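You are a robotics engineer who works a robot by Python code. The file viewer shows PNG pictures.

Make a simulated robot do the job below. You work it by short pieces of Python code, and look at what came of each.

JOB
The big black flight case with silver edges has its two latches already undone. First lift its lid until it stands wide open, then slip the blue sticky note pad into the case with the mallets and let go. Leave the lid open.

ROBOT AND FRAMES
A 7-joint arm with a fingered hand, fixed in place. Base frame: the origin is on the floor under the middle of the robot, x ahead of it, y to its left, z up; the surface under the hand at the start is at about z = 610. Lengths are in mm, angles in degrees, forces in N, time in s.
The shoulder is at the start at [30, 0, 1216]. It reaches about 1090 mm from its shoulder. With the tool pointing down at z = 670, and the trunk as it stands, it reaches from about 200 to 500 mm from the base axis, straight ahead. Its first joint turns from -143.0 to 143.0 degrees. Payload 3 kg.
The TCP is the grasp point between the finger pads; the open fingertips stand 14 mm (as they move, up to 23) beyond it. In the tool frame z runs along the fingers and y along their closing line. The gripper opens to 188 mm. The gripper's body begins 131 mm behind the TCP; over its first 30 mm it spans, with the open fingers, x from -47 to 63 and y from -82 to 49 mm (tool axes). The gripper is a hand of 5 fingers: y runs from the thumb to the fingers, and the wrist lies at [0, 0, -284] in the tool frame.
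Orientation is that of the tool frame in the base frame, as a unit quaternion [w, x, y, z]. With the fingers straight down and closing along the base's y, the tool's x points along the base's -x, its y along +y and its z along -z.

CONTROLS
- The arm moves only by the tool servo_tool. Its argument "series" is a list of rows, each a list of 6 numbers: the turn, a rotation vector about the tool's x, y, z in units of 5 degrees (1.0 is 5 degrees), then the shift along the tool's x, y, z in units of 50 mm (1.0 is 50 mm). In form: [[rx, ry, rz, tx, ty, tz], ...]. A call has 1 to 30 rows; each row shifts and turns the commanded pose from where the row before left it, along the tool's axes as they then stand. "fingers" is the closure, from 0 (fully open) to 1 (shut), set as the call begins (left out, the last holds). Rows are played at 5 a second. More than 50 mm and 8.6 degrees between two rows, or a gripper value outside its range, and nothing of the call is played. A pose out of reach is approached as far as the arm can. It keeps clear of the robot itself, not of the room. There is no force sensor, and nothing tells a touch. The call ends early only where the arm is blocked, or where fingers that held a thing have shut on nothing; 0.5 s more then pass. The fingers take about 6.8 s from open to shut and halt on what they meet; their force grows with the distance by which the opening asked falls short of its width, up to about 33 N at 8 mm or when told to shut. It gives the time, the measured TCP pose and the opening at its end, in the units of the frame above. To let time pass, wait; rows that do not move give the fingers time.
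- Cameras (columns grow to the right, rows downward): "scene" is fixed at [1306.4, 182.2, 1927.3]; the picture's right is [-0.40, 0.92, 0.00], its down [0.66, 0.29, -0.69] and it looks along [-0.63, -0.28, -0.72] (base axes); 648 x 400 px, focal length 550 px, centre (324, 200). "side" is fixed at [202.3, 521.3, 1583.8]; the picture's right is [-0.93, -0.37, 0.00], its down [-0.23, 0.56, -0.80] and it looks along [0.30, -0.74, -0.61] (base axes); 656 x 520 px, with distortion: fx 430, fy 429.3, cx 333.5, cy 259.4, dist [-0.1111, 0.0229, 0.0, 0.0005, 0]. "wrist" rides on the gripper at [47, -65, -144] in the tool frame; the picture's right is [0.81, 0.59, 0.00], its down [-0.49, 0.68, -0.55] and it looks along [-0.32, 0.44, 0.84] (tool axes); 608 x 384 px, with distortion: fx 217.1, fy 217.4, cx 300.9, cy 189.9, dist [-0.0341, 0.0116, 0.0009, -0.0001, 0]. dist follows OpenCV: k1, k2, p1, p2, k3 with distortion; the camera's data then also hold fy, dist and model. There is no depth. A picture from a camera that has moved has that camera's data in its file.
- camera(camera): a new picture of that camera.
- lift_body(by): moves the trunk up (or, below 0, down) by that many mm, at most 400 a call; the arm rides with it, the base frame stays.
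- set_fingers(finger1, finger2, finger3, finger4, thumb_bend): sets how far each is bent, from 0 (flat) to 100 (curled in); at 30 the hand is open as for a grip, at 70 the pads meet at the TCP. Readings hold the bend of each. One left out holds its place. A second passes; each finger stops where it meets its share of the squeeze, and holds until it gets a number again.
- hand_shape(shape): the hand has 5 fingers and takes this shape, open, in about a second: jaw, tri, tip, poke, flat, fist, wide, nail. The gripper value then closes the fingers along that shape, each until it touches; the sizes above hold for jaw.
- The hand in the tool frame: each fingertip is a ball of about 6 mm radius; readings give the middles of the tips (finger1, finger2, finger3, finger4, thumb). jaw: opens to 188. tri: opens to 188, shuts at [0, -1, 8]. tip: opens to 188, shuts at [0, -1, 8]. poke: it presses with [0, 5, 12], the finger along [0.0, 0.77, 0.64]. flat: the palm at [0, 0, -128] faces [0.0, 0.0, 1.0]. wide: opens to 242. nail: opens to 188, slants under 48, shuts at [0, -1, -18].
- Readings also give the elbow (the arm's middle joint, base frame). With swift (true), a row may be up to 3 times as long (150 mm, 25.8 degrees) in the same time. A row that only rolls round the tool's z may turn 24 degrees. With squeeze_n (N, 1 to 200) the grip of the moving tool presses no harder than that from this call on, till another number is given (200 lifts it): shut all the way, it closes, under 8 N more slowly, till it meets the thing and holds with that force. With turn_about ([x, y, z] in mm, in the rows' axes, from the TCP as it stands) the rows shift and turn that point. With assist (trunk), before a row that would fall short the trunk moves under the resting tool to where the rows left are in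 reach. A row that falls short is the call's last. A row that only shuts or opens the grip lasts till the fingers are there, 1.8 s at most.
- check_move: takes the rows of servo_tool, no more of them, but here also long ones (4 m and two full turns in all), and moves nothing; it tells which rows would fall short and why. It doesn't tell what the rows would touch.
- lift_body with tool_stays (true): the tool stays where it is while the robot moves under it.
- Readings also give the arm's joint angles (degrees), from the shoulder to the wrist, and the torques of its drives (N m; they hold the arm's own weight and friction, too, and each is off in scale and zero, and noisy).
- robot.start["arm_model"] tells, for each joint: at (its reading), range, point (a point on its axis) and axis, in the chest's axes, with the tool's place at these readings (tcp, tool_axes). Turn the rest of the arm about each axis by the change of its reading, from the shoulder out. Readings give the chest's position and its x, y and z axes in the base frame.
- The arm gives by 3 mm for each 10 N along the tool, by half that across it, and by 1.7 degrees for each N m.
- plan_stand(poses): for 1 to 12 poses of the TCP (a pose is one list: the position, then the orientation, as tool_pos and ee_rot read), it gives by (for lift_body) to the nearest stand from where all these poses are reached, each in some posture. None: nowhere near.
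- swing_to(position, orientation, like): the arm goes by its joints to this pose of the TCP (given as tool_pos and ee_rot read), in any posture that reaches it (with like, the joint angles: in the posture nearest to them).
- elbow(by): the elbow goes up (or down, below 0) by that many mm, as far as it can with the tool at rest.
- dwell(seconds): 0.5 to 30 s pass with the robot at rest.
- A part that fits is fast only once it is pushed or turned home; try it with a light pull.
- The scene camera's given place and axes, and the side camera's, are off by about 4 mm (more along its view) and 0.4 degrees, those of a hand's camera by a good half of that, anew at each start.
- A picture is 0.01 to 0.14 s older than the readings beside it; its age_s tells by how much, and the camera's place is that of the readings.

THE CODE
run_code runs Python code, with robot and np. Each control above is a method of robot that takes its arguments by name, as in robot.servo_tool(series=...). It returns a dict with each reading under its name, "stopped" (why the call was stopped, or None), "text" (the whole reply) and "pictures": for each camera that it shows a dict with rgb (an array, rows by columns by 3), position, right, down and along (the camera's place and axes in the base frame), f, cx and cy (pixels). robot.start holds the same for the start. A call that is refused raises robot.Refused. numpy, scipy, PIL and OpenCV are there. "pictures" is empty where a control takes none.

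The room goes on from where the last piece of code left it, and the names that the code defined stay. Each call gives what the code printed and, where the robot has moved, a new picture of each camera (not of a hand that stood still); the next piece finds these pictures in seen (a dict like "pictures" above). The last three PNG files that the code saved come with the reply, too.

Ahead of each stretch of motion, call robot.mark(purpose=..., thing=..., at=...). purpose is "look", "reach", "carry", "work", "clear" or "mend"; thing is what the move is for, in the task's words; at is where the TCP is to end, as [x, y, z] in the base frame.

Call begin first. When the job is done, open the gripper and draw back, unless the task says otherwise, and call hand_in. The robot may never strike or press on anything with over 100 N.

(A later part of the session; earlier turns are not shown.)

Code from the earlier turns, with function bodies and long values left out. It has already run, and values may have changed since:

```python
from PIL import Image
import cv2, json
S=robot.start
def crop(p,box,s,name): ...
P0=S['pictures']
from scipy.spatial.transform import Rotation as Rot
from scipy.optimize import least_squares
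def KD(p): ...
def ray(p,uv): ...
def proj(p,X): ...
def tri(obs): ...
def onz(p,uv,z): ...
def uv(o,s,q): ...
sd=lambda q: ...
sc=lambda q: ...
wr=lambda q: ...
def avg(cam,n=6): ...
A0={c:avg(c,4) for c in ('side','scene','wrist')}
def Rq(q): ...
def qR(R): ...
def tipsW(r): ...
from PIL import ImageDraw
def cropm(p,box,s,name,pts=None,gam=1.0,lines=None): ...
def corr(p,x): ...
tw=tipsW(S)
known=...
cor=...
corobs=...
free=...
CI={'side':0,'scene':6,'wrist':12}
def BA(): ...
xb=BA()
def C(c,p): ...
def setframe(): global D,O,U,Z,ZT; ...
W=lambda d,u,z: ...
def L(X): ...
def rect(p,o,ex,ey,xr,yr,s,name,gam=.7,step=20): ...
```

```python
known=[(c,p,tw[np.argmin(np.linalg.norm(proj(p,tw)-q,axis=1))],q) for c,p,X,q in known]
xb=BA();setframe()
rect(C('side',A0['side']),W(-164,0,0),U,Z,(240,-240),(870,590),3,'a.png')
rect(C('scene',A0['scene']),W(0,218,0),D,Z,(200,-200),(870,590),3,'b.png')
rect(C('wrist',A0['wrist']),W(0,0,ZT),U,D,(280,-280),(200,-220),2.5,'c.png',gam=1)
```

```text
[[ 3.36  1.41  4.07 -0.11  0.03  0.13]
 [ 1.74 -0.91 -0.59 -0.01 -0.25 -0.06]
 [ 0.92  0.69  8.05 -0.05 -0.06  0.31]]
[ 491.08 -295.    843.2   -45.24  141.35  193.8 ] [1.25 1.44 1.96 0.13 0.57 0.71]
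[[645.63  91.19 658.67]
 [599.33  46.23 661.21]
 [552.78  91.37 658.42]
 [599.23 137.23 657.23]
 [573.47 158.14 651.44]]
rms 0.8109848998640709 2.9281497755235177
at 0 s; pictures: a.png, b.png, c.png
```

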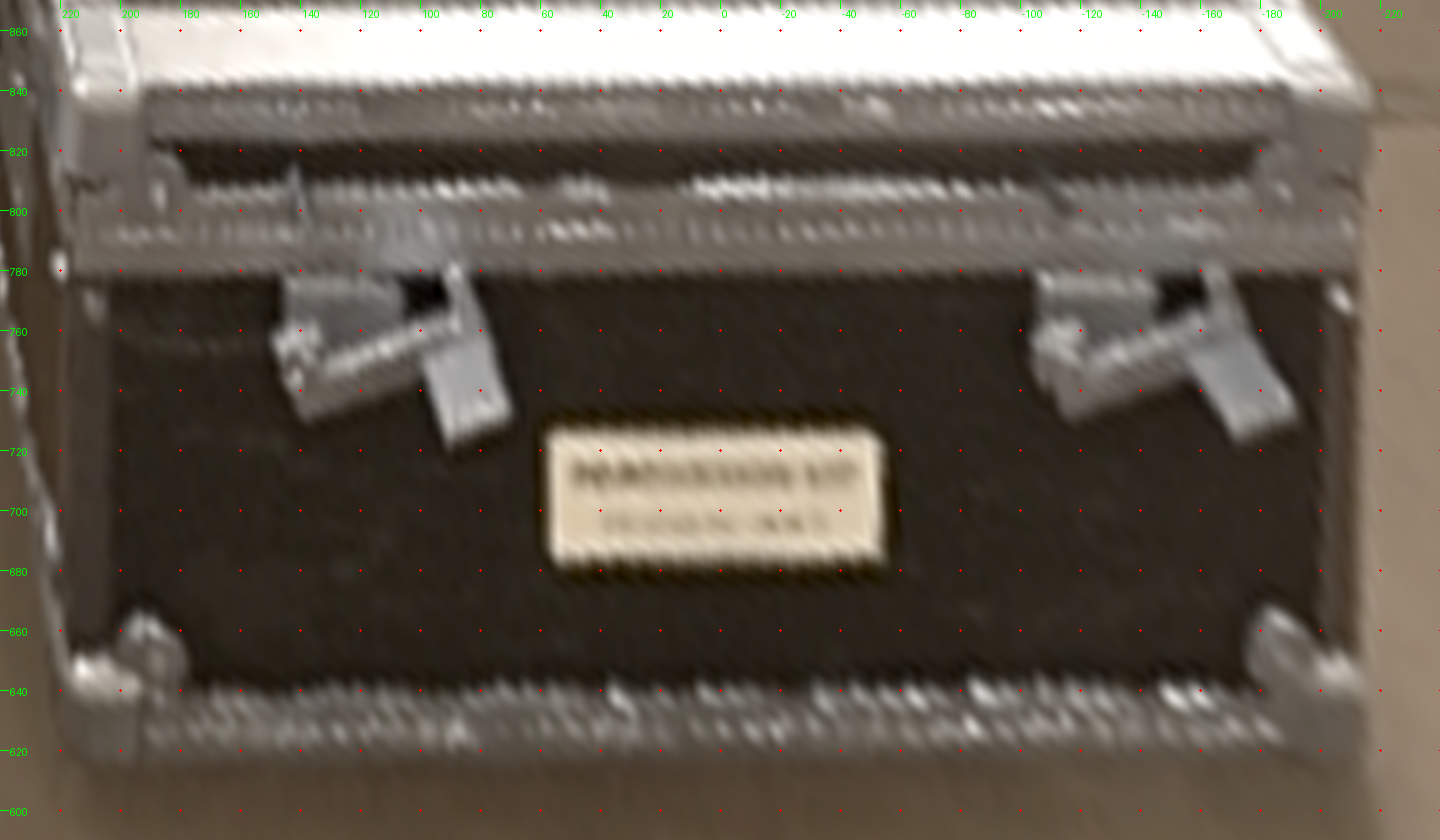

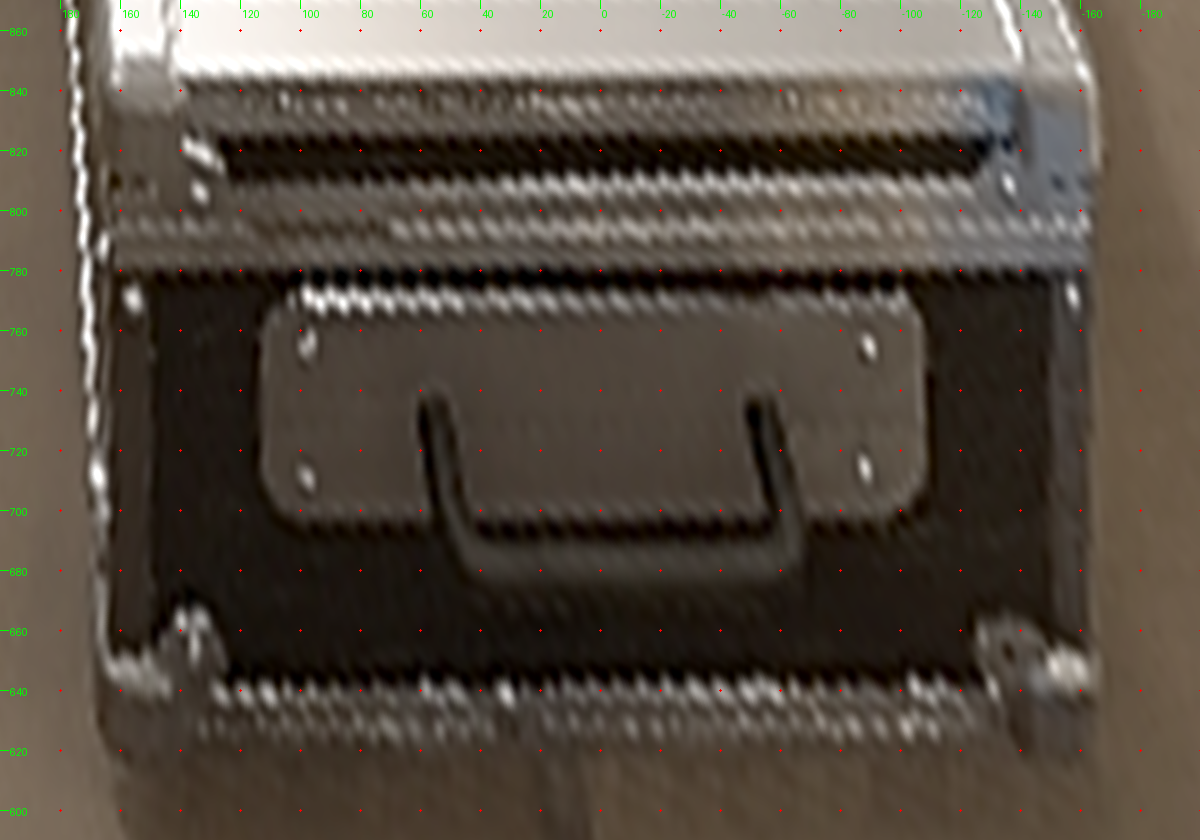

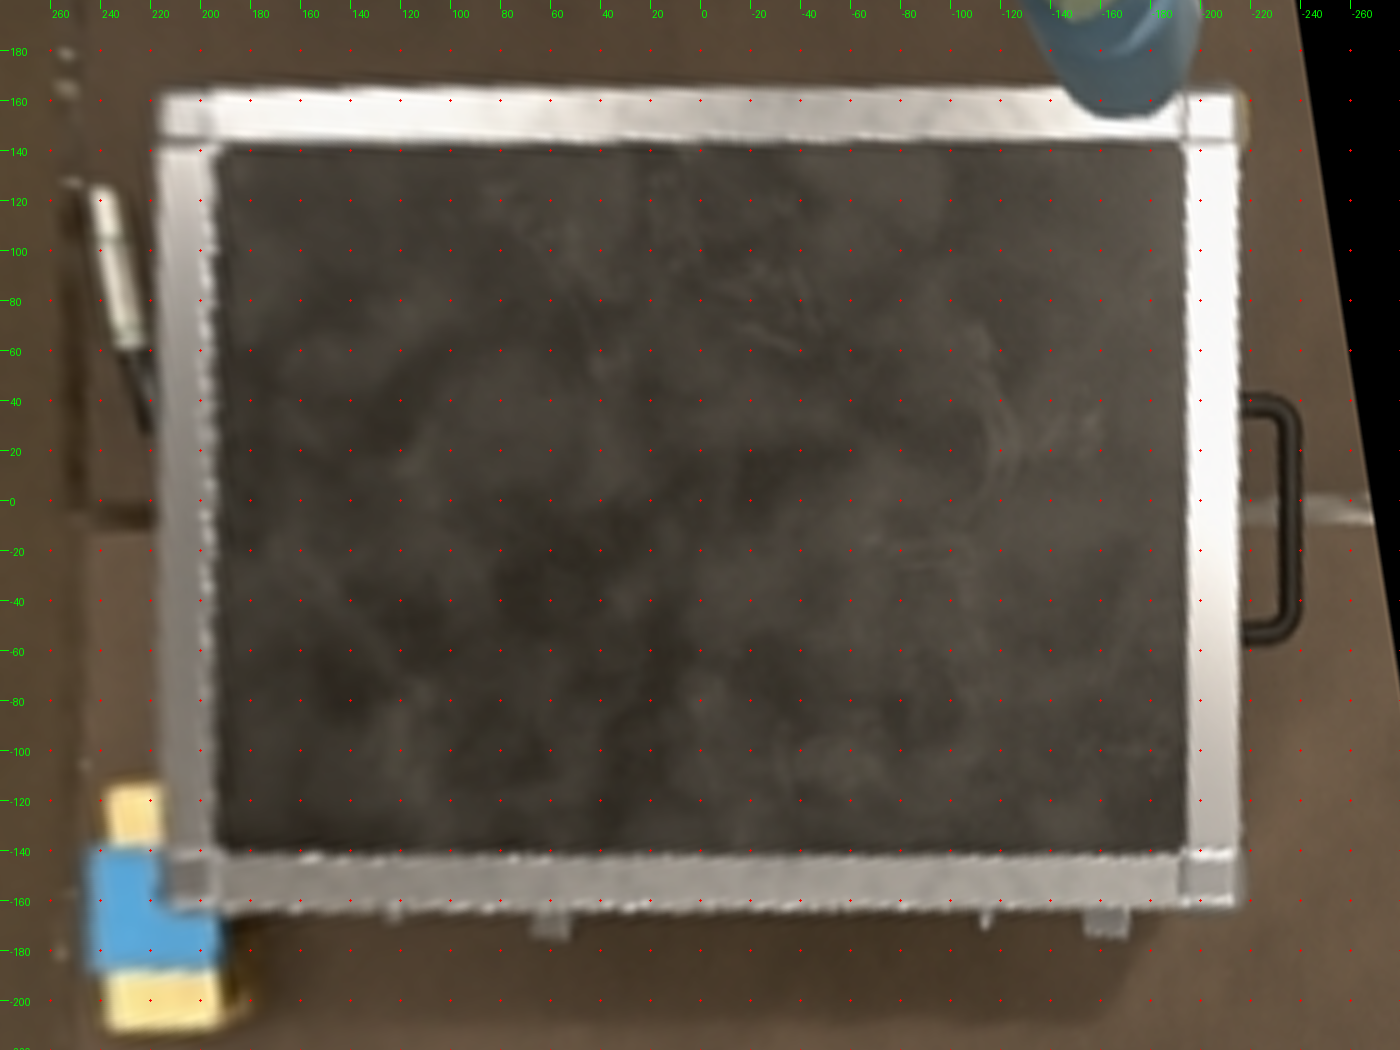

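```python
def Rh(phi,psi=0):
    f=np.radians(phi); z=np.cos(f)*D-np.sin(f)*Z; y=np.sin(f)*D+np.cos(f)*Z
    return Rot.from_rotvec(np.radians(psi)*Z).as_matrix()@np.array([np.cross(y,z),y,z]).T
def row(p0,R0,p1,R1):
    return [float(v) for v in np.concatenate([np.degrees(Rot.from_matrix(R0.T@R1).as_rotvec())/5,R0.T@(p1-p0)/50])]
p_s=np.array(S['tool_pos']);R_s=Rq(S['ee_rot'])
print('robot axis in case frame',L([0,0,0]))
for phi in (20,30,40,50):
  for u0 in (0,50):
    R=Rh(phi); p=W(-170,u0,818)-R@np.array([0,-45,-30])
    wri=p+R@[0,0,-284]
    print(phi,u0,p,'wrist',wri,round(np.hypot(*wri[:2])))
    print('   ',robot.plan_stand(poses=[list(map(float,p))+qR(R)])['text'])
    print('   ',robot.check_move(series=[row(p_s,R_s,p,R)])['text'])
cs=C('scene',A0['scene'])
circ=lambda r,z:[[r*np.cos(t),r*np.sin(t),z] for t in np.linspace(0,2*np.pi,30)]
cropm(cs,(370,0,560,240),5,'a.png',lines=[circ(150,830),circ(150,1130)])
cropm(C('side',A0['side']),(430,0,656,520),2,'b.png',lines=[circ(150,830),circ(150,1130)])
```

```text
robot axis in case frame [-555.3 -141.     0. ]
20 0 [ 402.1 -205.2  850. ] wrist [214.2 -15.7 947.2] 215
    by: -100.0
    would fall short: row 1 (row 1: joint 4 at its end (1 is at the shoulder); short by 245.0 mm and 78.0 degrees; the last pose is in reach with the trunk moved by -50.0 mm; with assist the robot looks for a place from which the rows are in reach)
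fingertips at the last pose, as now bent (base frame): [[467.0, -138.0, 818.0], [469.0, -190.0, 923.0], [385.0, -273.0, 923.0], [332.0, -271.0, 818.0], [383.0, -188.0, 753.0]]
20 50 [ 437.6 -170.   850. ] wrist [249.7  19.5 947.2] 250
    by: -100.0
    would fall short: row 1 (row 1: joint 4 at its end (1 is at the shoulder); short by 258.0 mm and 80.0 degrees; the last pose is in reach with the trunk moved by -50.0 mm; with assist the robot looks for a place from which the rows are in reach)
fingertips at the last pose, as now bent (base frame): [[503.0, -102.0, 818.0], [504.0, -155.0, 923.0], [420.0, -238.0, 923.0], [368.0, -236.0, 818.0], [419.0, -152.0, 753.0]]
30 0 [ 405.5 -208.7  842. ] wrist [232.3 -34.1 984. ] 235
    by: 0.0
    would fall short: row 1 (row 1: joint 4 at its end (1 is at the shoulder); short by 232.0 mm and 73.0 degrees; another posture of the arm reaches the last pose; with assist the robot looks for a place from which the rows are in reach)
fingertips at the last pose, as now bent (base frame): [[467.0, -137.0, 811.0], [481.0, -202.0, 908.0], [397.0, -285.0, 908.0], [332.0, -271.0, 811.0], [375.0, -180.0, 751.0]]
30 50 [ 441.  -173.5  842. ] wrist [267.8   1.1 984. ] 268
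    by: 0.0
    would fall short: row 1 (row 1: joint 4 at its end (1 is at the shoulder); short by 244.0 mm and 74.0 degrees; another posture of the arm reaches the last pose; with assist the robot looks for a place from which the rows are in reach)
fingertips at the last pose, as now bent (base frame): [[502.0, -102.0, 811.0], [516.0, -167.0, 908.0], [432.0, -250.0, 908.0], [368.0, -236.0, 811.0], [411.0, -144.0, 751.0]]
40 0 [ 407.9 -211.1  833.2] wrist [ 254.7  -56.7 1015.7] 261
    by: 0.0
    would fall short: row 1 (row 1: joint 4 at its end (1 is at the shoulder); short by 212.0 mm and 64.0 degrees; another posture of the arm reaches the last pose; with assist the robot looks for a place from which the rows are in reach)
fingertips at the last pose, as now bent (base frame): [[466.0, -136.0, 804.0], [491.0, -212.0, 890.0], [407.0, -295.0, 890.0], [331.0, -270.0, 804.0], [367.0, -171.0, 752.0]]
40 50 [ 443.4 -175.9  833.2] wrist [ 290.3  -21.5 1015.7] 291
    by: 0.0
    would fall short: row 1 (row 1: joint 4 at its end (1 is at the shoulder); short by 221.0 mm and 64.0 degrees; another posture of the arm reaches the last pose; with assist the robot looks for a place from which the rows are in reach)
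fingertips at the last pose, as now bent (base frame): [[501.0, -101.0, 804.0], [526.0, -177.0, 890.0], [442.0, -260.0, 890.0], [366.0, -234.0, 804.0], [402.0, -136.0, 752.0]]
50 0 [ 409.2 -212.5  823.9] wrist [ 280.7  -82.8 1041.5] 293
    by: 0.0
    would fall short: row 1 (row 1: joint 4 at its end (1 is at the shoulder); short by 154.0 mm and 46.0 degrees; another posture of the arm reaches the last pose; with assist the robot looks for a place from which the rows are in reach)
fingertips at the last pose, as now bent (base frame): [[464.0, -134.0, 798.0], [498.0, -220.0, 870.0], [415.0, -303.0, 870.0], [329.0, -268.0, 798.0], [359.0, -163.0, 754.0]]
50 50 [ 444.7 -177.3  823.9] wrist [ 316.2  -47.6 1041.5] 320
    by: 0.0
    every row is in reach
fingertips at the last pose, as now bent (base frame): [[499.0, -99.0, 798.0], [534.0, -185.0, 870.0], [450.0, -268.0, 870.0], [364.0, -232.0, 798.0], [394.0, -128.0, 754.0]]
at 0 s; pictures: scene, wrist, side, a.png, b.png
```

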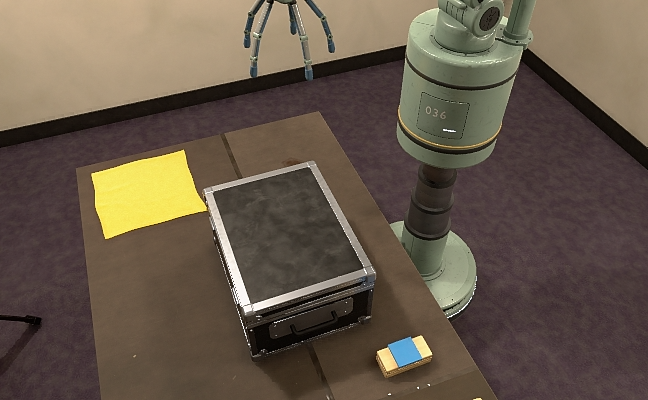

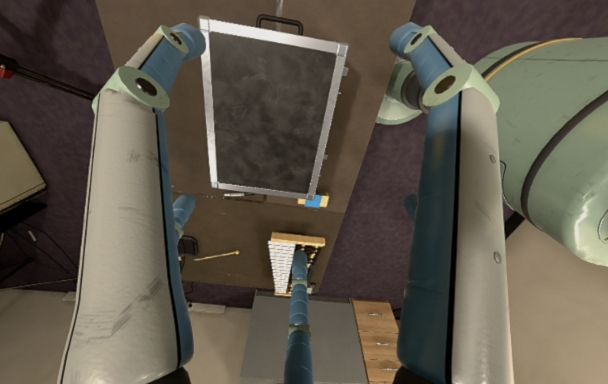

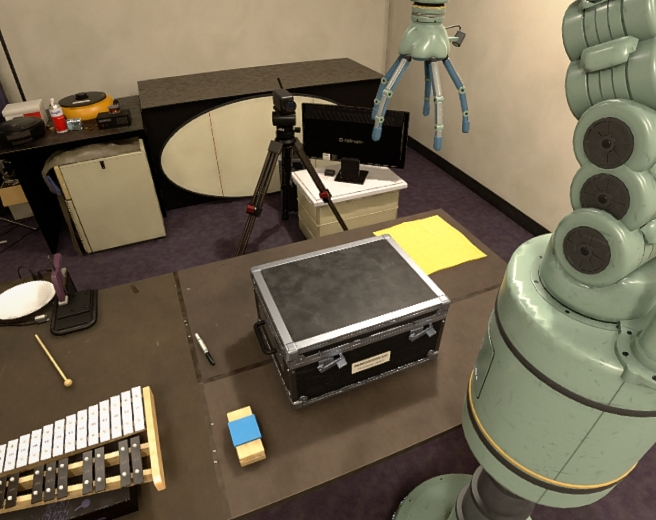

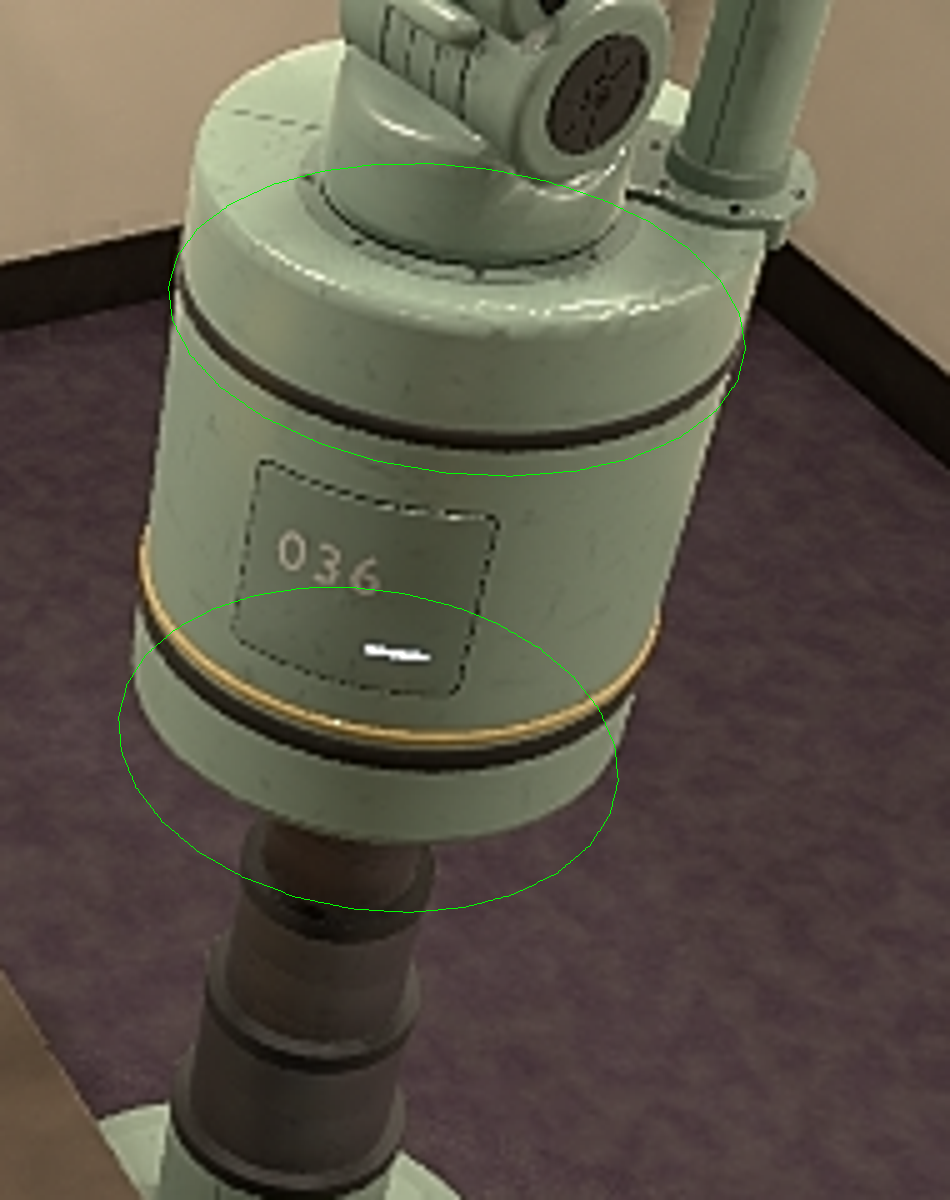

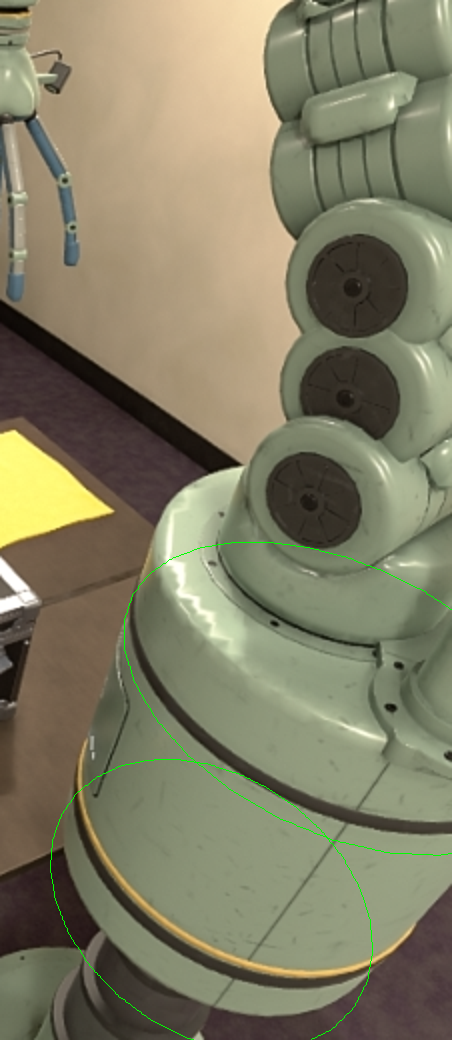

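```python
AM=S['arm_model']; RNG=np.array(AM['range'])
def rx(a):c,s=np.cos(a),np.sin(a);return np.array([[1,0,0],[0,c,-s],[0,s,c]])
def ry(a):c,s=np.cos(a),np.sin(a);return np.array([[c,0,s],[0,1,0],[-s,0,c]])
def rz(a):c,s=np.cos(a),np.sin(a);return np.array([[c,-s,0],[s,c,0],[0,0,1]])
def fk(q,g,h=0):
    q=np.radians(q);s,L1,s4,L2,L3,s6=g
    p=np.array([30,0,h-85.]);R=rz(-q[0]);P=[p]
    seq=[(85,ry(q[1])),(s,ry(q[1])),(s,ry(q[1])),(s,rx(q[2])),(s,rx(q[2])),(L1,ry(q[3])),(s4,ry(q[3])),(s4,ry(q[3])),(s4,ry(q[3])),(L2,rz(q[4])),(L3,ry(q[5])),(s6,ry(q[5])),(s6,ry(q[5])),(60,rz(q[6])),(224,np.eye(3))]
    for l,M in seq:
        p=p+l*R[:,2];R=R@M;P.append(p)
    return np.array(P),R
idx=[0,3,5,9,10,13,14,15]
o=least_squares(lambda g:(fk(AM['at'],g)[0][idx]-np.array(AM['point']+[AM['tcp']])).ravel(),[60]*6)
G=o.x;print(G,np.abs(o.fun).max()); Rt=fk(AM['at'],G)[1].T@np.array(AM['tool_axes']).T;print(np.round(Rt,3))
H0=1301.3
def clear(P,h):
    Q=P[8:15];dr=np.hypot(Q[:,0],Q[:,1])-150;dz=Q[:,2]-(h-85)
    return np.where(dz>0,np.hypot(np.maximum(dr,0),dz),dr)
def ik(p,R,h,q0,w=0.02):
    def res(q):
        P,Rr=fk(q,G,h)
        return np.concatenate([P[-1]-p,5*np.degrees(Rot.from_matrix(R.T@Rr@Rt).as_rotvec()),w*(q-q0)*[1,3,2,4,1,3,.5],0.3*np.maximum(0,60-clear(P,h))])
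    o=least_squares(res,np.clip(q0,RNG[:,0]+.01,RNG[:,1]-.01),bounds=(RNG[:,0],RNG[:,1]))
    return o.x,np.linalg.norm(o.fun[:6]),clear(fk(o.x,G,h)[0],h).min()
for dh in (0,-100,-200,-300):
  for phi in (20,30,40,50):
    R=Rh(phi); p=W(-170,30,818)-R@np.array([0,-45,-30])
    out=[]
    for q0 in ([10,10,0,30,0,0,0],[-30,10,10,30,-90,25,90],[40,10,-20,30,90,25,-90],[0,10,0,33,60,-25,-60],[-60,20,25,25,-60,25,60]):
        q,e,c=ik(p,R,H0+dh,np.array(q0,float))
        if e<1: out.append((q.round(),round(c)))
    print(dh,phi,out)
```

```text
[60.6 60.5 60.7 60.5 56.3 60.6] 0.066661075938935
[[-0. -1. -0.]
 [ 1. -0.  0.]
 [-0. -0.  1.]]
0 20 []
0 30 [(array([-14.,  35.,   3.,  30.,  44., -29.,  35.]), 93), (array([ 25.,  35., -32.,  28.,  77., -27.,  28.]), 89), (array([ -9.,  35.,  -3.,  30.,  50., -29.,  36.]), 93)]
0 40 [(array([ -2.,  32.,   1.,  31.,  34., -27.,  28.]), 117), (array([ -1.,  32.,  -2.,  31.,  37., -27.,  30.]), 117)]
0 50 [(array([  7.,  29.,   0.,  32.,  25., -23.,  21.]), 148), (array([  7.,  29.,  -1.,  32.,  26., -23.,  22.]), 148)]
-100 20 [(array([-22.,  32.,  -2.,  33.,  63., -30.,  46.]), 77), (array([ -1.,  33., -36.,  32., 102., -21.,  45.]), 68), (array([-23.,  32.,   0.,  33.,  60., -31.,  45.]), 78)]
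-100 30 [(array([-12.,  29.,  -5.,  36.,  53., -28.,  44.]), 94), (array([ -5.,  30., -36.,  35.,  83., -16.,  61.]), 83), (array([-12.,  28.,   1.,  36.,  46., -30.,  38.]), 95)]
-100 40 [(array([ -3.,  25.,  -5.,  37.,  40., -25.,  37.]), 117), (array([ -2.,  25.,   1.,  37.,  33., -28.,  27.]), 118)]
-100 50 [(array([  7.,  22.,  -4.,  36.,  28., -21.,  27.]), 146), (array([  7.,  22.,   3.,  36.,  24., -23.,  14.]), 146)]
-200 20 []
-200 30 []
-200 40 []
-200 50 []
-300 20 []
-300 30 []
-300 40 []
-300 50 []
at 0 s; pictures: none, as the robot has not moved
```

```python
from scipy.spatial.transform import Slerp
from scipy.special import comb
def bez(P,t): n=len(P)-1; return sum(comb(n,i)*t**i*(1-t)**(n-i)*np.array(P[i],float) for i in range(n+1))
def slerp(R0,R1,t): return Slerp([0,1],Rot.from_matrix([R0,R1]))(np.clip(t,0,1)).as_matrix()
def rows(poses,p0,R0):
    out=[]
    for p,R in poses: out.append(row(p0,R0,p,R));p0,R0=p,R
    return out
def mx(rs): a=np.array(rs);return np.linalg.norm(a[:,:3],axis=1).max()*5,np.linalg.norm(a[:,3:],axis=1).max()*50
def ease(n,a=3):
    v=np.minimum(1,np.minimum(np.arange(1,n+1),np.arange(n,0,-1))/a);return np.cumsum(v)/v.sum()
TRI=np.array([[139,-45,-25],[59,81,8],[-59,81,8],[-139,-45,-25],[0,-100,8.]])
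U0=38;PH=41;CT=np.array([0,-45,-25.])
Rp=Rh(PH);pp=W(-170-25,U0,815+20)-Rp@CT
app=[(bez([p_s,W(-60,60,1150),pp+[0,0,130]+10*U,pp],t),slerp(R_s,Rp,t)) for t in ease(22)]
q=np.array(S['joint angles'])
for p,R in app:
    q,e,c=ik(p,R,H0,q);print(q,round(e,1),round(c),L(p+R@TRI[4]),L(p+R@TRI[0]),L(p+R@TRI[3]))
HD,HZ=167.,794.
def lidpt(a,b,th,u=U0):  # a: from hinge toward the front, b: above the seam
    t=np.radians(th);return W(HD-a*np.cos(t)+b*np.sin(t),u,HZ+a*np.sin(t)+b*np.cos(t))
arc=[]
for th in range(0,116,15):
    R=Rh(np.interp(th,[0,15,110],[PH,PH,80]));p=lidpt(337,21,th)-R@CT;arc.append((p,R))
    q,e,c=ik(p,R,H0,q);print(th,q,round(e,1),round(c))
rs=rows(app+arc,p_s,R_s);print(mx(rs[:22]))
print(robot.check_move(series=rs)['text'])
```

```text
[  36.6    8.9    5.9   17.5   -9.6   27.4 -128.6] 0.0 436 [  -2.8 -178.4 1264.6] [-142.1 -233.9 1295.7] [  60.7  -43.8 1300.2]
[  35.9    8.7    6.3   18.6   -8.8   25.8 -123.6] 0.0 426 [  -7.6 -166.7 1249.8] [-150.9 -212.8 1277.2] [  65.   -38.3 1290.7]
[  35.1    8.4    6.9   20.4   -7.7   23.1 -116.4] 0.0 408 [ -16.4 -150.4 1226.7] [-164.5 -181.9 1249.3] [  68.7  -32.9 1275.4]
[  34.7    8.1    7.5   22.3   -7.    20.2 -109.6] 0.0 389 [ -26.9 -135.6 1202.8] [-178.1 -151.7 1221.1] [  69.3  -30.5 1258.9]
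[  34.5    7.8    8.    24.3   -6.4   17.  -103.1] 0.0 368 [ -38.9 -121.9 1178.1] [-191.3 -122.3 1192.8] [  66.8  -30.9 1241.1]
[ 34.6   7.6   8.3  26.4  -5.9  13.6 -97. ] 0.0 346 [ -52.  -109.3 1152.6] [-203.9  -93.7 1164.7] [  61.4  -33.5 1222.1]
[ 34.9   7.5   8.6  28.4  -5.4  10.  -91.3] 0.0 323 [ -66.1  -97.4 1126.7] [-215.5  -65.9 1136.8] [  53.3  -38.  1201.9]
[ 35.3   7.7   8.8  30.5  -4.6   6.2 -86.1] 0.0 299 [ -80.7  -86.2 1100.2] [-226.1  -39.1 1109.3] [  42.6  -43.9 1180.5]
[ 35.5   8.1   9.   32.5  -3.6   2.2 -81.4] 0.0 275 [ -95.6  -75.6 1073.5] [-235.2  -13.3 1082.4] [  29.7  -51.  1158. ]
[ 35.5   8.8   9.4  34.3  -2.6  -1.9 -77.3] 0.0 252 [-110.6  -65.3 1046.5] [-242.8   11.3 1056.1] [  14.6  -58.7 1134.4]
[ 35.3   9.9  10.2  36.   -2.1  -6.2 -73.3] 0.0 222 [-125.3  -55.4 1019.5] [-248.6   34.7 1030.6] [  -2.2  -66.8 1109.8]
[ 33.5  11.3   2.3  37.  -16.6 -10.6 -40. ] 4.1 200 [-139.5  -45.7  992.6] [-252.6   56.7 1006. ] [ -20.5  -74.8 1084.3]
[ 31.2  13.    1.8  37.  -11.9 -12.8 -35.5] 16.6 192 [-153.   -36.1  965.8] [-254.5   77.3  982.4] [ -40.   -82.5 1058. ]
[ 28.2  15.    1.3  37.   -6.6 -15.3 -30.5] 26.6 181 [-165.5  -26.6  939.3] [-254.5   96.2  959.8] [ -60.3  -89.5 1031. ]
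[ 23.6  17.2   0.1  37.   -0.3 -18.2 -22.2] 33.0 166 [-176.7  -17.3  913.2] [-252.3  113.5  938.4] [ -81.1  -95.7 1003.5]
[ 16.6  19.8  -3.2  37.    9.2 -21.3  -7.7] 33.9 149 [-186.4   -7.9  887.7] [-247.9  128.9  918.1] [-102.  -100.6  975.5]
[  7.6  23.1  -9.7  37.   23.4 -23.6  14.7] 26.7 128 [-194.4    1.4  862.8] [-241.5  142.5  899. ] [-122.6 -104.2  947.3]
[  1.3  26.1 -15.5  37.   35.9 -24.2  35. ] 11.5 105 [-200.6   10.6  838.7] [-232.9  154.1  881.2] [-142.6 -106.1  919. ]
[ -1.2  27.7 -14.3  36.4  40.5 -25.   40.4] 0.0 96 [-204.7   19.8  815.4] [-222.3  163.7  864.6] [-161.6 -106.3  890.7]
[ -3.   29.3 -12.5  34.6  45.3 -24.5  41.7] 0.0 99 [-206.6   28.9  793.1] [-209.6  171.4  849.2] [-179.2 -104.6  862.7]
[ -3.9  30.2 -11.4  33.4  48.2 -24.2  42.3] 0.0 103 [-206.6   35.   778.8] [-200.1  175.3  839.6] [-189.9 -102.4  844.2]
[ -4.3  30.7 -10.9  32.8  49.6 -24.   42.6] 0.0 106 [-206.2   38.   771.8] [-195.  177.  835.] [-195. -101.  835.]
0 [  3.3  31.4 -10.6  31.   46.2 -24.4  34.4] 0.0 122
15 [  0.8  25.5 -10.8  35.1  42.5 -22.7  39.2] 0.0 133
30 [ 10.8  17.9  -9.5  35.7  29.  -16.6  27.6] 0.0 182
45 [21.6 13.9 -7.4 31.6 27.8 -7.2  7.9] 0.0 271
60 [ 36.3  14.5 -13.7  23.7  15.9   4.1  18.5] 0.0 369
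75 [40.1 20.1 -8.5 12.5 -0.6 15.3 22. ] 0.0 364
90 [32.1 30.9 -0.2 -5.1 -4.2 28.6 12.9] 28.1 311
105 [34.  32.1 -0.1 -4.9 -2.3 25.5 11.1] 105.8 301
(np.float64(6.972953752964112), np.float64(29.97429096086497))
would fall short: row 12, 13, 14, 15, 16, 17, 18, 19, 20, 21, 22, 23, 24, 25, 29, 30 (row 12: joint 4 at its end (1 is at the shoulder); short by 11.0 mm and 4.0 degrees; no clear posture reaches the last pose from here; with assist the robot looks for a place from which the rows are in reach)
fingertips at the last pose, as now bent (base frame): [[794.0, -412.0, 1085.0], [845.0, -515.0, 1108.0], [762.0, -598.0, 1108.0], [659.0, -546.0, 1085.0], [679.0, -431.0, 1070.0]]
at 0 s; pictures: scene, wrist, side
```

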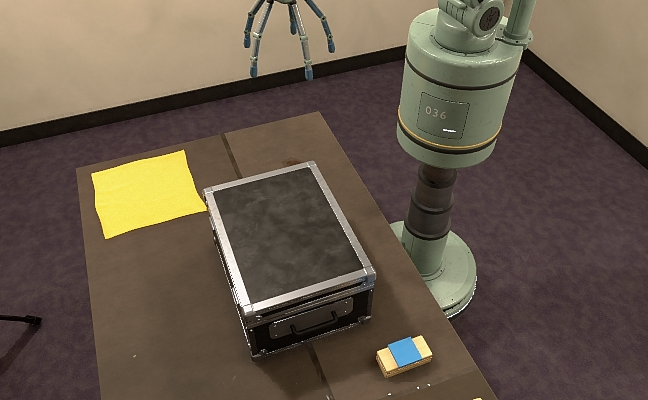

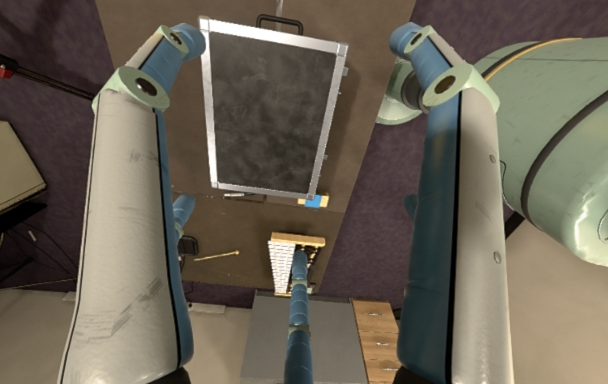

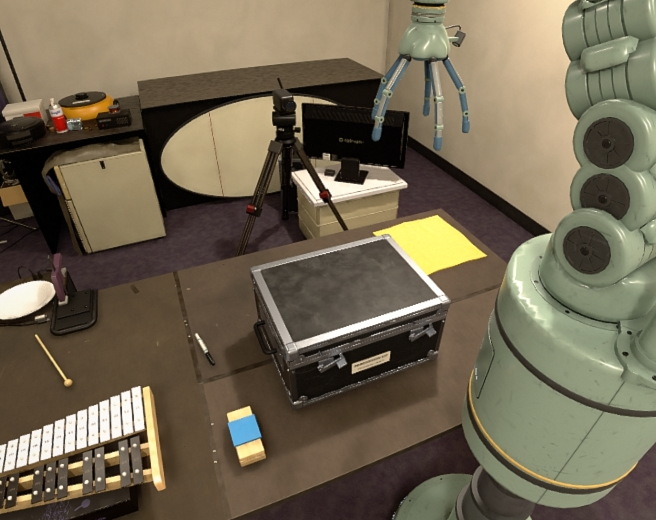

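```python
for dh in (50,0,-60):
  for th in (70,80,90,100,105,110,120):
    best=None
    for phi in range(85,10,-5):
        R=Rh(phi);p=lidpt(337,21,th)-R@CT
        q,e,c=ik(p,R,H0+dh,np.array([35,25,0,5,0,20,10.]))
        if e<.5: best=(phi,q);break
    print(dh,th,best)
for dh in (0,-50,-100,-150,-200):
    print(dh,ik(np.array([599,91,655.]),Rh(90),H0+dh,np.array([-9,30,0,15,0,10,0.])))
def planept(p,q,r,ang):
    R=Rq(r['ee_rot']);t=np.array(r['tool_pos']);e=R@[np.cos(np.radians(ang)),np.sin(np.radians(ang)),0];n=np.cross(e,R[:,2])
    o,d=ray(p,q);X=o+d*((t-o)@n)/(d@n);return np.array([(X-t)@e,(X-t)@R[:,2]])
print(proj(cs,tw))
for q in [(841,167),(900,332),(917,450)]: print(planept(cs,uv((230,0),9,q),S,54))
for q in [(633,402),(752,632),(778,795),(776,908)]: print(planept(C('side',A0['side']),uv((355,0),7,q),S,-18))
```

```text
50 70 (85, array([31.6, 28.7, -0.4,  0.7, -1.2, 28.7, 14.5]))
50 80 (75, array([31.4, 29.8, -0.3, -1.3, -3.7, 27.1, 14.6]))
50 90 (60, array([31.9, 27.1, -1. ,  4.6, -9.4, 17.2, 19.3]))
50 100 (50, array([ 30.7,  30.1,  -0. ,   1.7, -13.3,  14.9,  20.8]))
50 105 (45, array([ 30.8,  33.3,  -0. ,  -2.2, -14.3,  15.3,  20.4]))
50 110 (35, array([ 23.9,  33. ,   4.5,   1. , -22.7,   8.3,  29.1]))
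50 120 None
0 70 (85, array([31.5, 28. , -0.3, -0.9, -1.2, 31.6, 14.3]))
0 80 (70, array([32.1, 24.5, -1.2,  5.1, -5. , 22.3, 16.8]))
0 90 (60, array([32. , 25.9, -1.1,  3.8, -8.5, 19.4, 18. ]))
0 100 (50, array([ 31.2,  28.6,  -0.4,   1.5, -12.3,  16.7,  19.5]))
0 105 (45, array([ 30.9,  31. ,  -0.1,  -1.2, -13.7,  16.2,  19.6]))
0 110 (35, array([ 24. ,  30.2,   4.5,   2.8, -23.4,   8.6,  28.5]))
0 120 None
-60 70 (80, array([31.6, 23.3, -0.9,  3.8, -2. , 28.5, 15.3]))
-60 80 (70, array([31.6, 24.1, -0.9,  2.4, -4.8, 26.3, 15.5]))
-60 90 (60, array([31.5, 25.6, -0.8,  1. , -7.7, 23.4, 16. ]))
-60 100 (50, array([ 31.2,  28.3,  -0.4,  -1.3, -10.7,  20.6,  16.6]))
-60 105 (40, array([ 32. ,  25.9,  -1.2,   5. , -20.3,  11.7,  27.3]))
-60 110 (35, array([ 28.7,  27.9,   1.2,   3.4, -23.3,  10.2,  28.3]))
-60 120 (20, array([ 21.5,  35.1,   6.3,  -3. , -28.6,   6.8,  34.2]))
0 (array([-9.1, 37. ,  0. ,  8.6,  0. ,  9.5, 54.3]), np.float64(61.11538611910917), np.float64(245.0865356664096))
-50 (array([-9.1, 37. ,  0. ,  6.4,  0. , 13.4, 54.3]), np.float64(28.749005644619686), np.float64(249.48759965952567))
-100 (array([-9.1, 37. ,  0. ,  3.7,  0. , 18. , 54.3]), np.float64(1.981308980679027), np.float64(254.37776203169184))
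-150 (array([-10.5,  33.3,   0.9,   7.2,   0.4,  17.1,  53.6]), np.float64(0.021069825427593954), np.float64(274.3527549978114))
-200 (array([-10.4,  30.1,   1. ,   9.7,   0. ,  16.9,  53.7]), np.float64(0.01319429551202106), np.float64(293.9289943037402))
[[293.1  32. ]
 [331.   49.5]
 [308.9  77.2]
 [253.7  74.1]
 [247.3  45.2]]
[ 81.9 -70.1]
[ 96.4 -25.3]
[100.9   7.7]
[  40.6 -130.5]
[ 81.2 -71.3]
[ 95.7 -26. ]
[100.6   7.1]
at 0 s; pictures: none, as the robot has not moved
```

```python
psi0=90-xb[21]
pp=W(-170-22,U0,815+12)-Rp@CT
app=[(bez([p_s,W(-90,20,1100),pp+[0,0,110]+10*U,pp],t),Rh(90-(90-PH)*t**2.6,psi0*(1-t)**1.2)) for t in ease(22)]
q=np.array(S['joint angles'])
def boxdist(X):
    l=L(X);e=np.maximum(0,np.stack([np.abs(l[...,0])-165,np.abs(l[...,1])-218,l[...,2]-845],-1));return np.linalg.norm(e,axis=-1)
for p,R in app:
    q,e,c=ik(p,R,H0,q);print(q,round(e,1),round(c),boxdist(p+TRI@R.T),L(p+R@TRI[4]))
arc=[]
for th in (0,10,20,30,50,75,90,105):
    R=Rh(np.interp(th,[0,12,45,75,90,105],[PH,PH,58,62,53,40]));p=lidpt(337,21,th)-R@CT;arc.append((p,R))
    q,e,c=ik(p,R,H0,q);print(th,q,round(e,1),round(c))
rs=rows(app+arc,p_s,R_s);print(mx(rs[:22]))
print(robot.check_move(series=rs)['text'])
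```

```text
[  36.5    9.     5.6   17.6  -10.    27.4 -127.5] 0.0 435 [451.1 417.9 417.8 450.8 417.8] [  -5.1 -181.2 1262.8]
[  35.5    9.1    5.5   18.6   -9.9   26.1 -120.4] 0.0 423 [433.1 400.2 400.1 433.1 400.1] [ -14.3 -174.5 1245.1]
[  34.1    9.3    5.2   19.9   -9.6   24.1 -110. ] 0.0 406 [407.  374.1 374.1 406.8 373.7] [ -29.5 -164.3 1218.7]
[  32.8    9.7    5.    21.    -9.2   22.3 -100.1] 0.0 391 [382.1 348.7 348.7 380.9 347.6] [ -45.8 -153.8 1192.6]
[ 31.7  10.1   4.9  22.   -8.7  20.5 -90.7] 0.0 377 [358.4 324.1 324.1 355.5 321.8] [ -63.  -143.  1166.8]
[ 30.8  10.6   4.8  23.   -8.1  18.7 -81.9] 0.0 363 [335.7 300.3 300.3 330.4 296.1] [ -80.7 -131.7 1141.1]
[ 30.1  11.2   4.7  23.9  -7.5  16.8 -73.5] 0.0 350 [313.7 277.3 277.3 305.6 270.6] [ -98.5 -119.8 1115.6]
[ 29.6  11.7   4.8  24.8  -6.8  14.8 -65.7] 0.0 337 [292.2 255.2 255.2 281.1 245.1] [-116.2 -107.5 1090.1]
[ 29.3  12.2   4.8  25.8  -6.1  12.6 -58.5] 0.0 324 [271.2 234.  234.  257.  219.7] [-133.5  -94.6 1064.7]
[ 29.1  12.7   4.9  27.   -5.3  10.1 -51.7] 0.0 311 [250.2 213.8 213.8 233.1 194.4] [-149.9  -81.4 1039.4]
[ 29.   13.2   5.   28.2  -4.4   7.3 -45.4] 0.0 297 [229.3 194.5 194.5 209.4 169. ] [-165.1  -67.8 1014. ]
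[ 28.9  13.7   5.2  29.5  -3.3   4.2 -39.7] 0.0 282 [208.2 176.2 176.2 186.  144.3] [-179.   -54.   988.6]
[ 28.7  14.4   5.3  30.9  -2.1   0.7 -34.5] 0.0 261 [186.9 158.9 158.9 162.8 121.1] [-191.2  -40.3  963.2]
[ 28.1  15.2   5.7  32.3  -0.8  -3.2 -29.6] 0.0 239 [165.3 142.7 142.7 139.7  99.7] [-201.4  -26.7  937.8]
[ 27.1  16.3   6.1  33.7   0.4  -7.4 -24.7] 0.0 214 [143.3 127.4 127.4 116.7  80.7] [-209.4  -13.5  912.4]
[ 25.3  17.8   6.5  34.9   1.4 -12.  -19.1] 0.0 187 [121.  113.2 113.2  93.9  65.3] [-215.    -1.1  887. ]
[ 22.4  19.7   6.9  35.9   3.  -16.8 -12.8] 0.0 163 [ 98.5 100.  100.   71.3  55.6] [-218.    10.4  861.6]
[ 17.7  22.    7.4  36.3   5.7 -21.4  -5.6] 0.0 143 [76.2 87.7 87.7 48.7 53.4] [-218.4   20.4  836.5]
[ 10.7  24.6   8.4  36.    9.9 -25.3   2.6] 0.0 128 [54.8 76.3 76.3 27.2 51. ] [-216.    28.7  811.7]
[  0.8  27.4  10.3  34.9  15.8 -28.   11.6] 0.0 116 [37.3 65.6 65.6 19.5 45.9] [-210.9   34.8  787.4]
[ -7.6  29.4  12.   33.6  20.6 -28.8  18. ] 0.0 111 [30.  58.8 58.8 25.1 41. ] [-206.    37.4  771.6]
[-12.2  30.4  12.7  32.8  23.2 -28.9  21.2] 0.0 108 [27.  55.4 55.4 27.  38.2] [-203.2   38.   763.8]
0 [ -9.5  30.9  12.6  31.4  21.2 -27.8  18.7] 0.0 122
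10 [ -2.   26.7  11.   34.6  21.5 -28.8  13.2] 0.0 128
20 [  6.6  21.5  10.6  36.1  20.5 -25.5   2.4] 0.0 151
30 [ 12.5  16.9  12.3  35.3  23.9 -19.4 -13. ] 0.0 194
50 [ 12.5  13.4  17.3  27.9  66.5  -9.6 -70.6] 0.0 318
75 [   8.3   18.9   15.9   13.6  148.9  -13.2 -154.8] 0.0 360
90 [  13.3   23.1   11.8    8.8  159.8  -12.8 -161.1] 0.0 344
105 [  18.8   28.1    8.     4.5  161.2   -9.7 -157.9] 0.0 316
(np.float64(7.989472050843246), np.float64(31.85421130725144))
every row is in reach
fingertips at the last pose, as now bent (base frame): [[803.0, -422.0, 1104.0], [828.0, -499.0, 1189.0], [744.0, -582.0, 1189.0], [668.0, -556.0, 1104.0], [704.0, -457.0, 1051.0]]
at 0 s; pictures: scene, wrist, side
```

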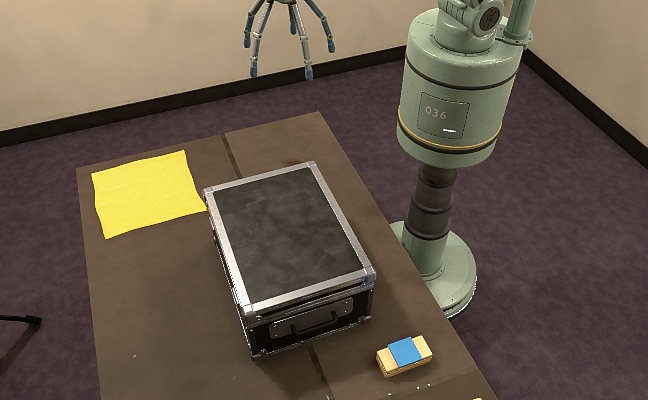

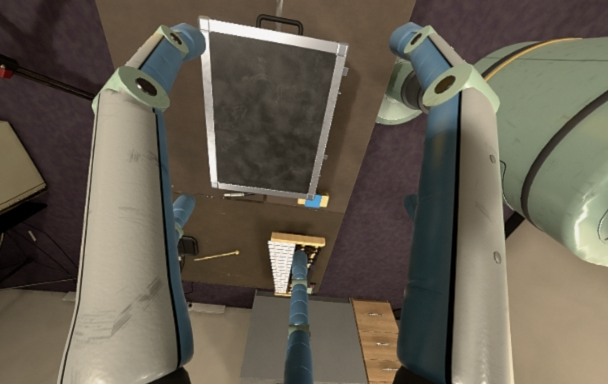

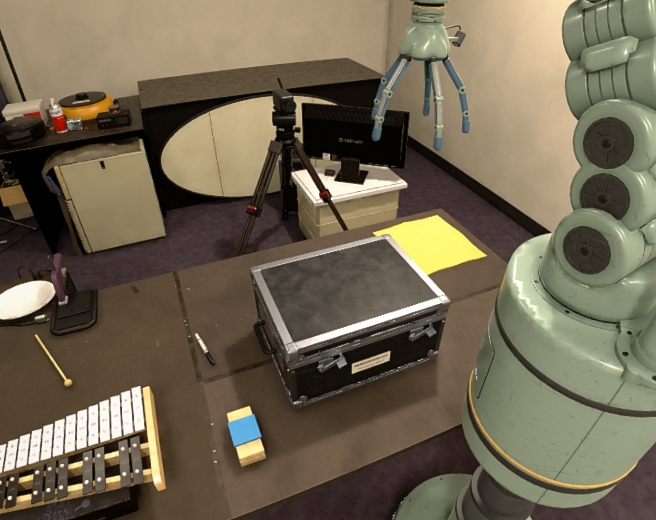

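```python
robot.mark(purpose='reach',thing='lid of the flight case',at=[float(v) for v in pp])
r=robot.hand_shape(shape='tri');print(r['text'])
```

```text
clock: 0.9
tool_pos: [359.5, -324.5, 1279.8]
ee_rot: [0.0, 0.0, 1.0, 0.0]
opening: 187.6
shape: tri
bend: [0.0, 30.0, 30.0, 0.0, 30.0]
fingertips: [[135.1, -43.9, -15.1], [59.1, 80.6, 7.8], [-59.1, 80.8, 8.1], [-136.3, -43.8, -15.0], [0.7, -100.4, 8.1]]
joint angles: [37.1, 9.1, 5.7, 17.0, -10.1, 28.2, -131.4]
joint torques: [0.77, -12.13, -2.18, -3.93, 0.09, 0.06, -0.09]
elbow: [212.7, -196.3, 1663.6]
trunk travel left (down, up): [-324.0, 166.0]
chest position: [-0.3, 0.4, 1301.3]
chest axes: [[1.0, 0.0, 0.0], [0.0, 1.0, 0.0], [0.0, 0.0, 1.0]]
at 1 s; pictures: scene, wrist, side
```

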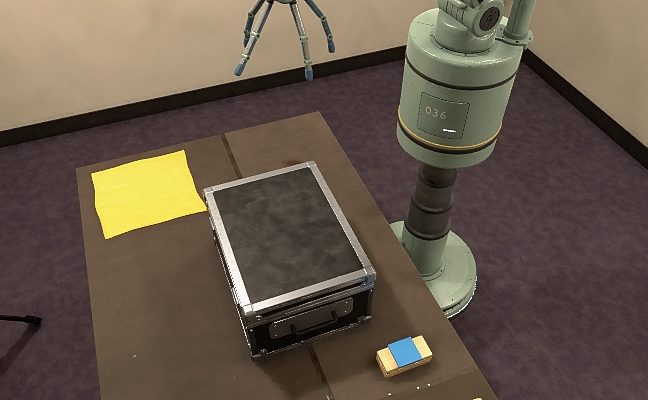

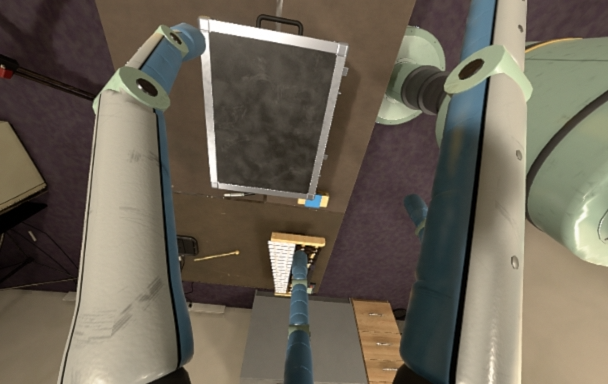

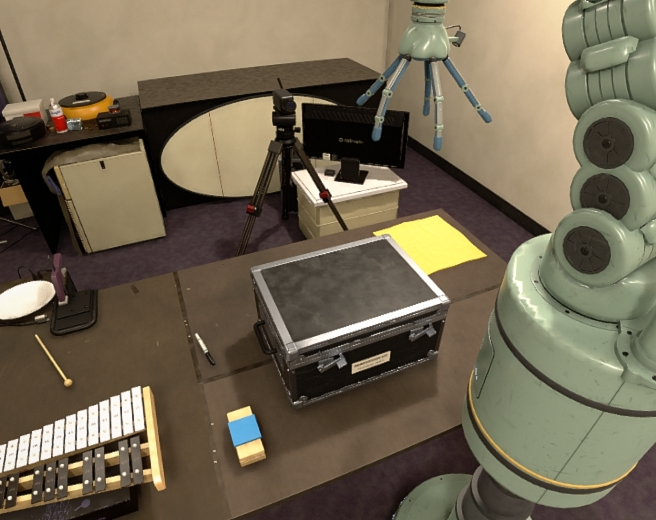

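```python
TRI[0]=[138,-45,-17];TRI[3]=[-138,-45,-17];CT=np.array([0,-45,-17.]);PH=37
Rp=Rh(PH);pp=W(-170-20,U0,812+8)-Rp@CT
app=[(bez([p_s,W(-90,20,1100),pp+[0,0,110]+10*U-5*D,pp],t),Rh(90-(90-PH)*t**3,psi0*(1-t)**1.2)) for t in ease(24,4)]
print(min(boxdist(p+TRI@R.T).min() for p,R in app))
arc=[]
for th in (0,10,18,25,35,50):
    R=Rh(np.interp(th,[0,10,18,45,75],[PH,PH,40,58,62]));p=lidpt(337,18,th)-R@CT;arc.append((p,R))
rs=rows(app+arc,p_s,R_s);print(mx(rs[:24]))
ck=robot.check_move(series=rs)['text'];print(ck)
cmd=[p_s,R_s];LOG=[]
def go(poses,**k):
    r=robot.servo_tool(series=rows(poses,*cmd),**k);cmd[:]=poses[-1];LOG.append((r,poses[-1]));rep(r);return r
def rep(r):
    p=np.array(r['tool_pos']);R=Rq(r['ee_rot'])
    print('stopped',r['stopped'],'t',r['clock'],'tcp',p,'err(d,u,z)',L(p)-L(cmd[0]),'rot',np.degrees(Rot.from_matrix(cmd[1].T@R).as_rotvec()))
    print(' q',r['joint angles'],'tau',r['joint torques'],'chest',r['chest position']);print(' tips',r['fingertips'],r['bend'],r['opening']);print(' tipsL',L(tipsW(r)).round(1).tolist())
if ck.startswith('every'): r=go(app)
```

```text
16.68671919385732
(np.float64(7.851580382365212), np.float64(29.877295134872284))
every row is in reach
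fingertips at the last pose, as now bent (base frame): [[590.0, -150.0, 1062.0], [620.0, -288.0, 1108.0], [536.0, -371.0, 1108.0], [398.0, -341.0, 1062.0], [469.0, -220.0, 1014.0]]
stopped None t 6.9 tcp [ 414.2 -163.9  846.3] err(d,u,z) [ 2.1 -0.3  0.6] rot [ 0.  -0.1  0. ]
 q [-19.7, 31.7, 14.2, 32.2, 26.8, -29.8, 25.8] tau [0.73, -7.61, -0.15, 0.85, 0.84, -0.69, -0.06] chest [-0.0, 0.1, 1300.3]
 tips [[137.1, -45.0, -16.8], [59.1, 80.6, 7.8], [-59.1, 80.8, 8.1], [-135.5, -44.4, -15.3], [0.7, -100.4, 8.1]] [0.0, 30.0, 30.0, 0.0, 30.0] 187.3
 tipsL [[-187.4, 174.9, 820.3], [-92.3, 96.7, 905.9], [-92.3, -21.5, 906.0], [-186.5, -97.7, 820.2], [-201.2, 38.5, 761.2]]
at 7 s; pictures: scene, wrist, side
```

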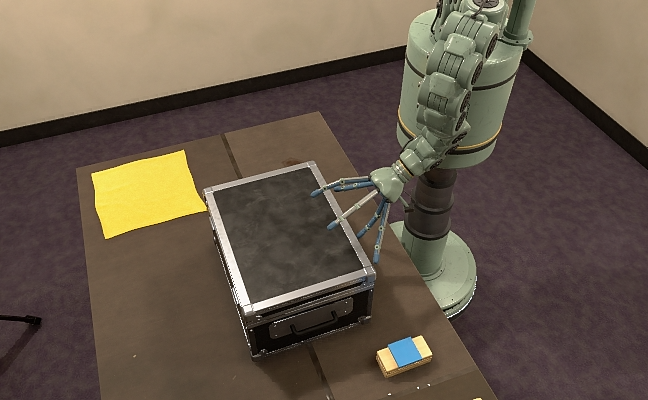

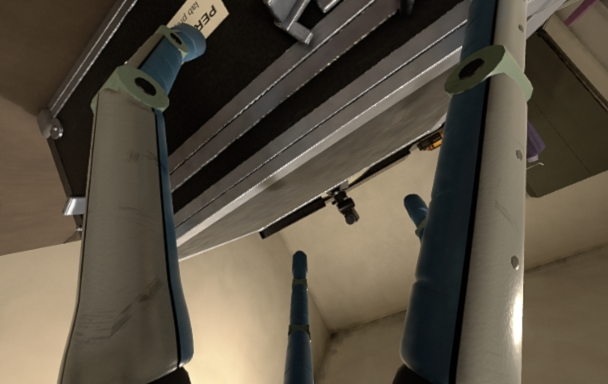

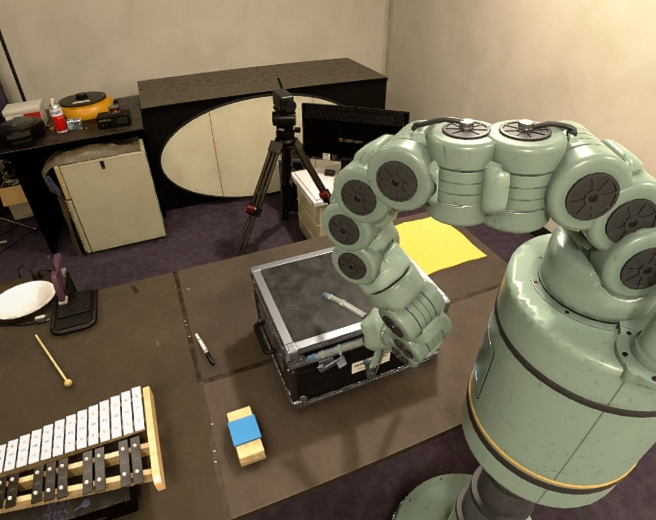

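```python
A1={c:avg(c,3) for c in ('side','scene','wrist')}
w=A1['wrist'];print(L(w['position']))
rr=robot.camera(camera='wrist');print(rr['text'])
def lidlines(th,zt=49,fr=331):
    c=lambda a,b,u:lidpt(a,b,th,u)
    return [[c(fr,zt,216),c(fr,zt,-216),c(3,zt,-216),c(3,zt,216),c(fr,zt,216)],[c(3,0,216),c(fr,0,216),c(fr,0,-216),c(3,0,-216)]]
cropm(w,(0,0,608,300),3,'a.png',lines=lidlines(0),gam=.7)
rect(w,W(-164,0,0),U,Z,(240,-240),(870,590),3,'b.png')
cropm(C('side',A1['side']),(280,280,400,400),9,'c.png',tipsW(r),gam=.7)
```

```text
[-301.5   84.7  883.4]
taken
at 7 s; pictures: a.png, b.png, c.png
```

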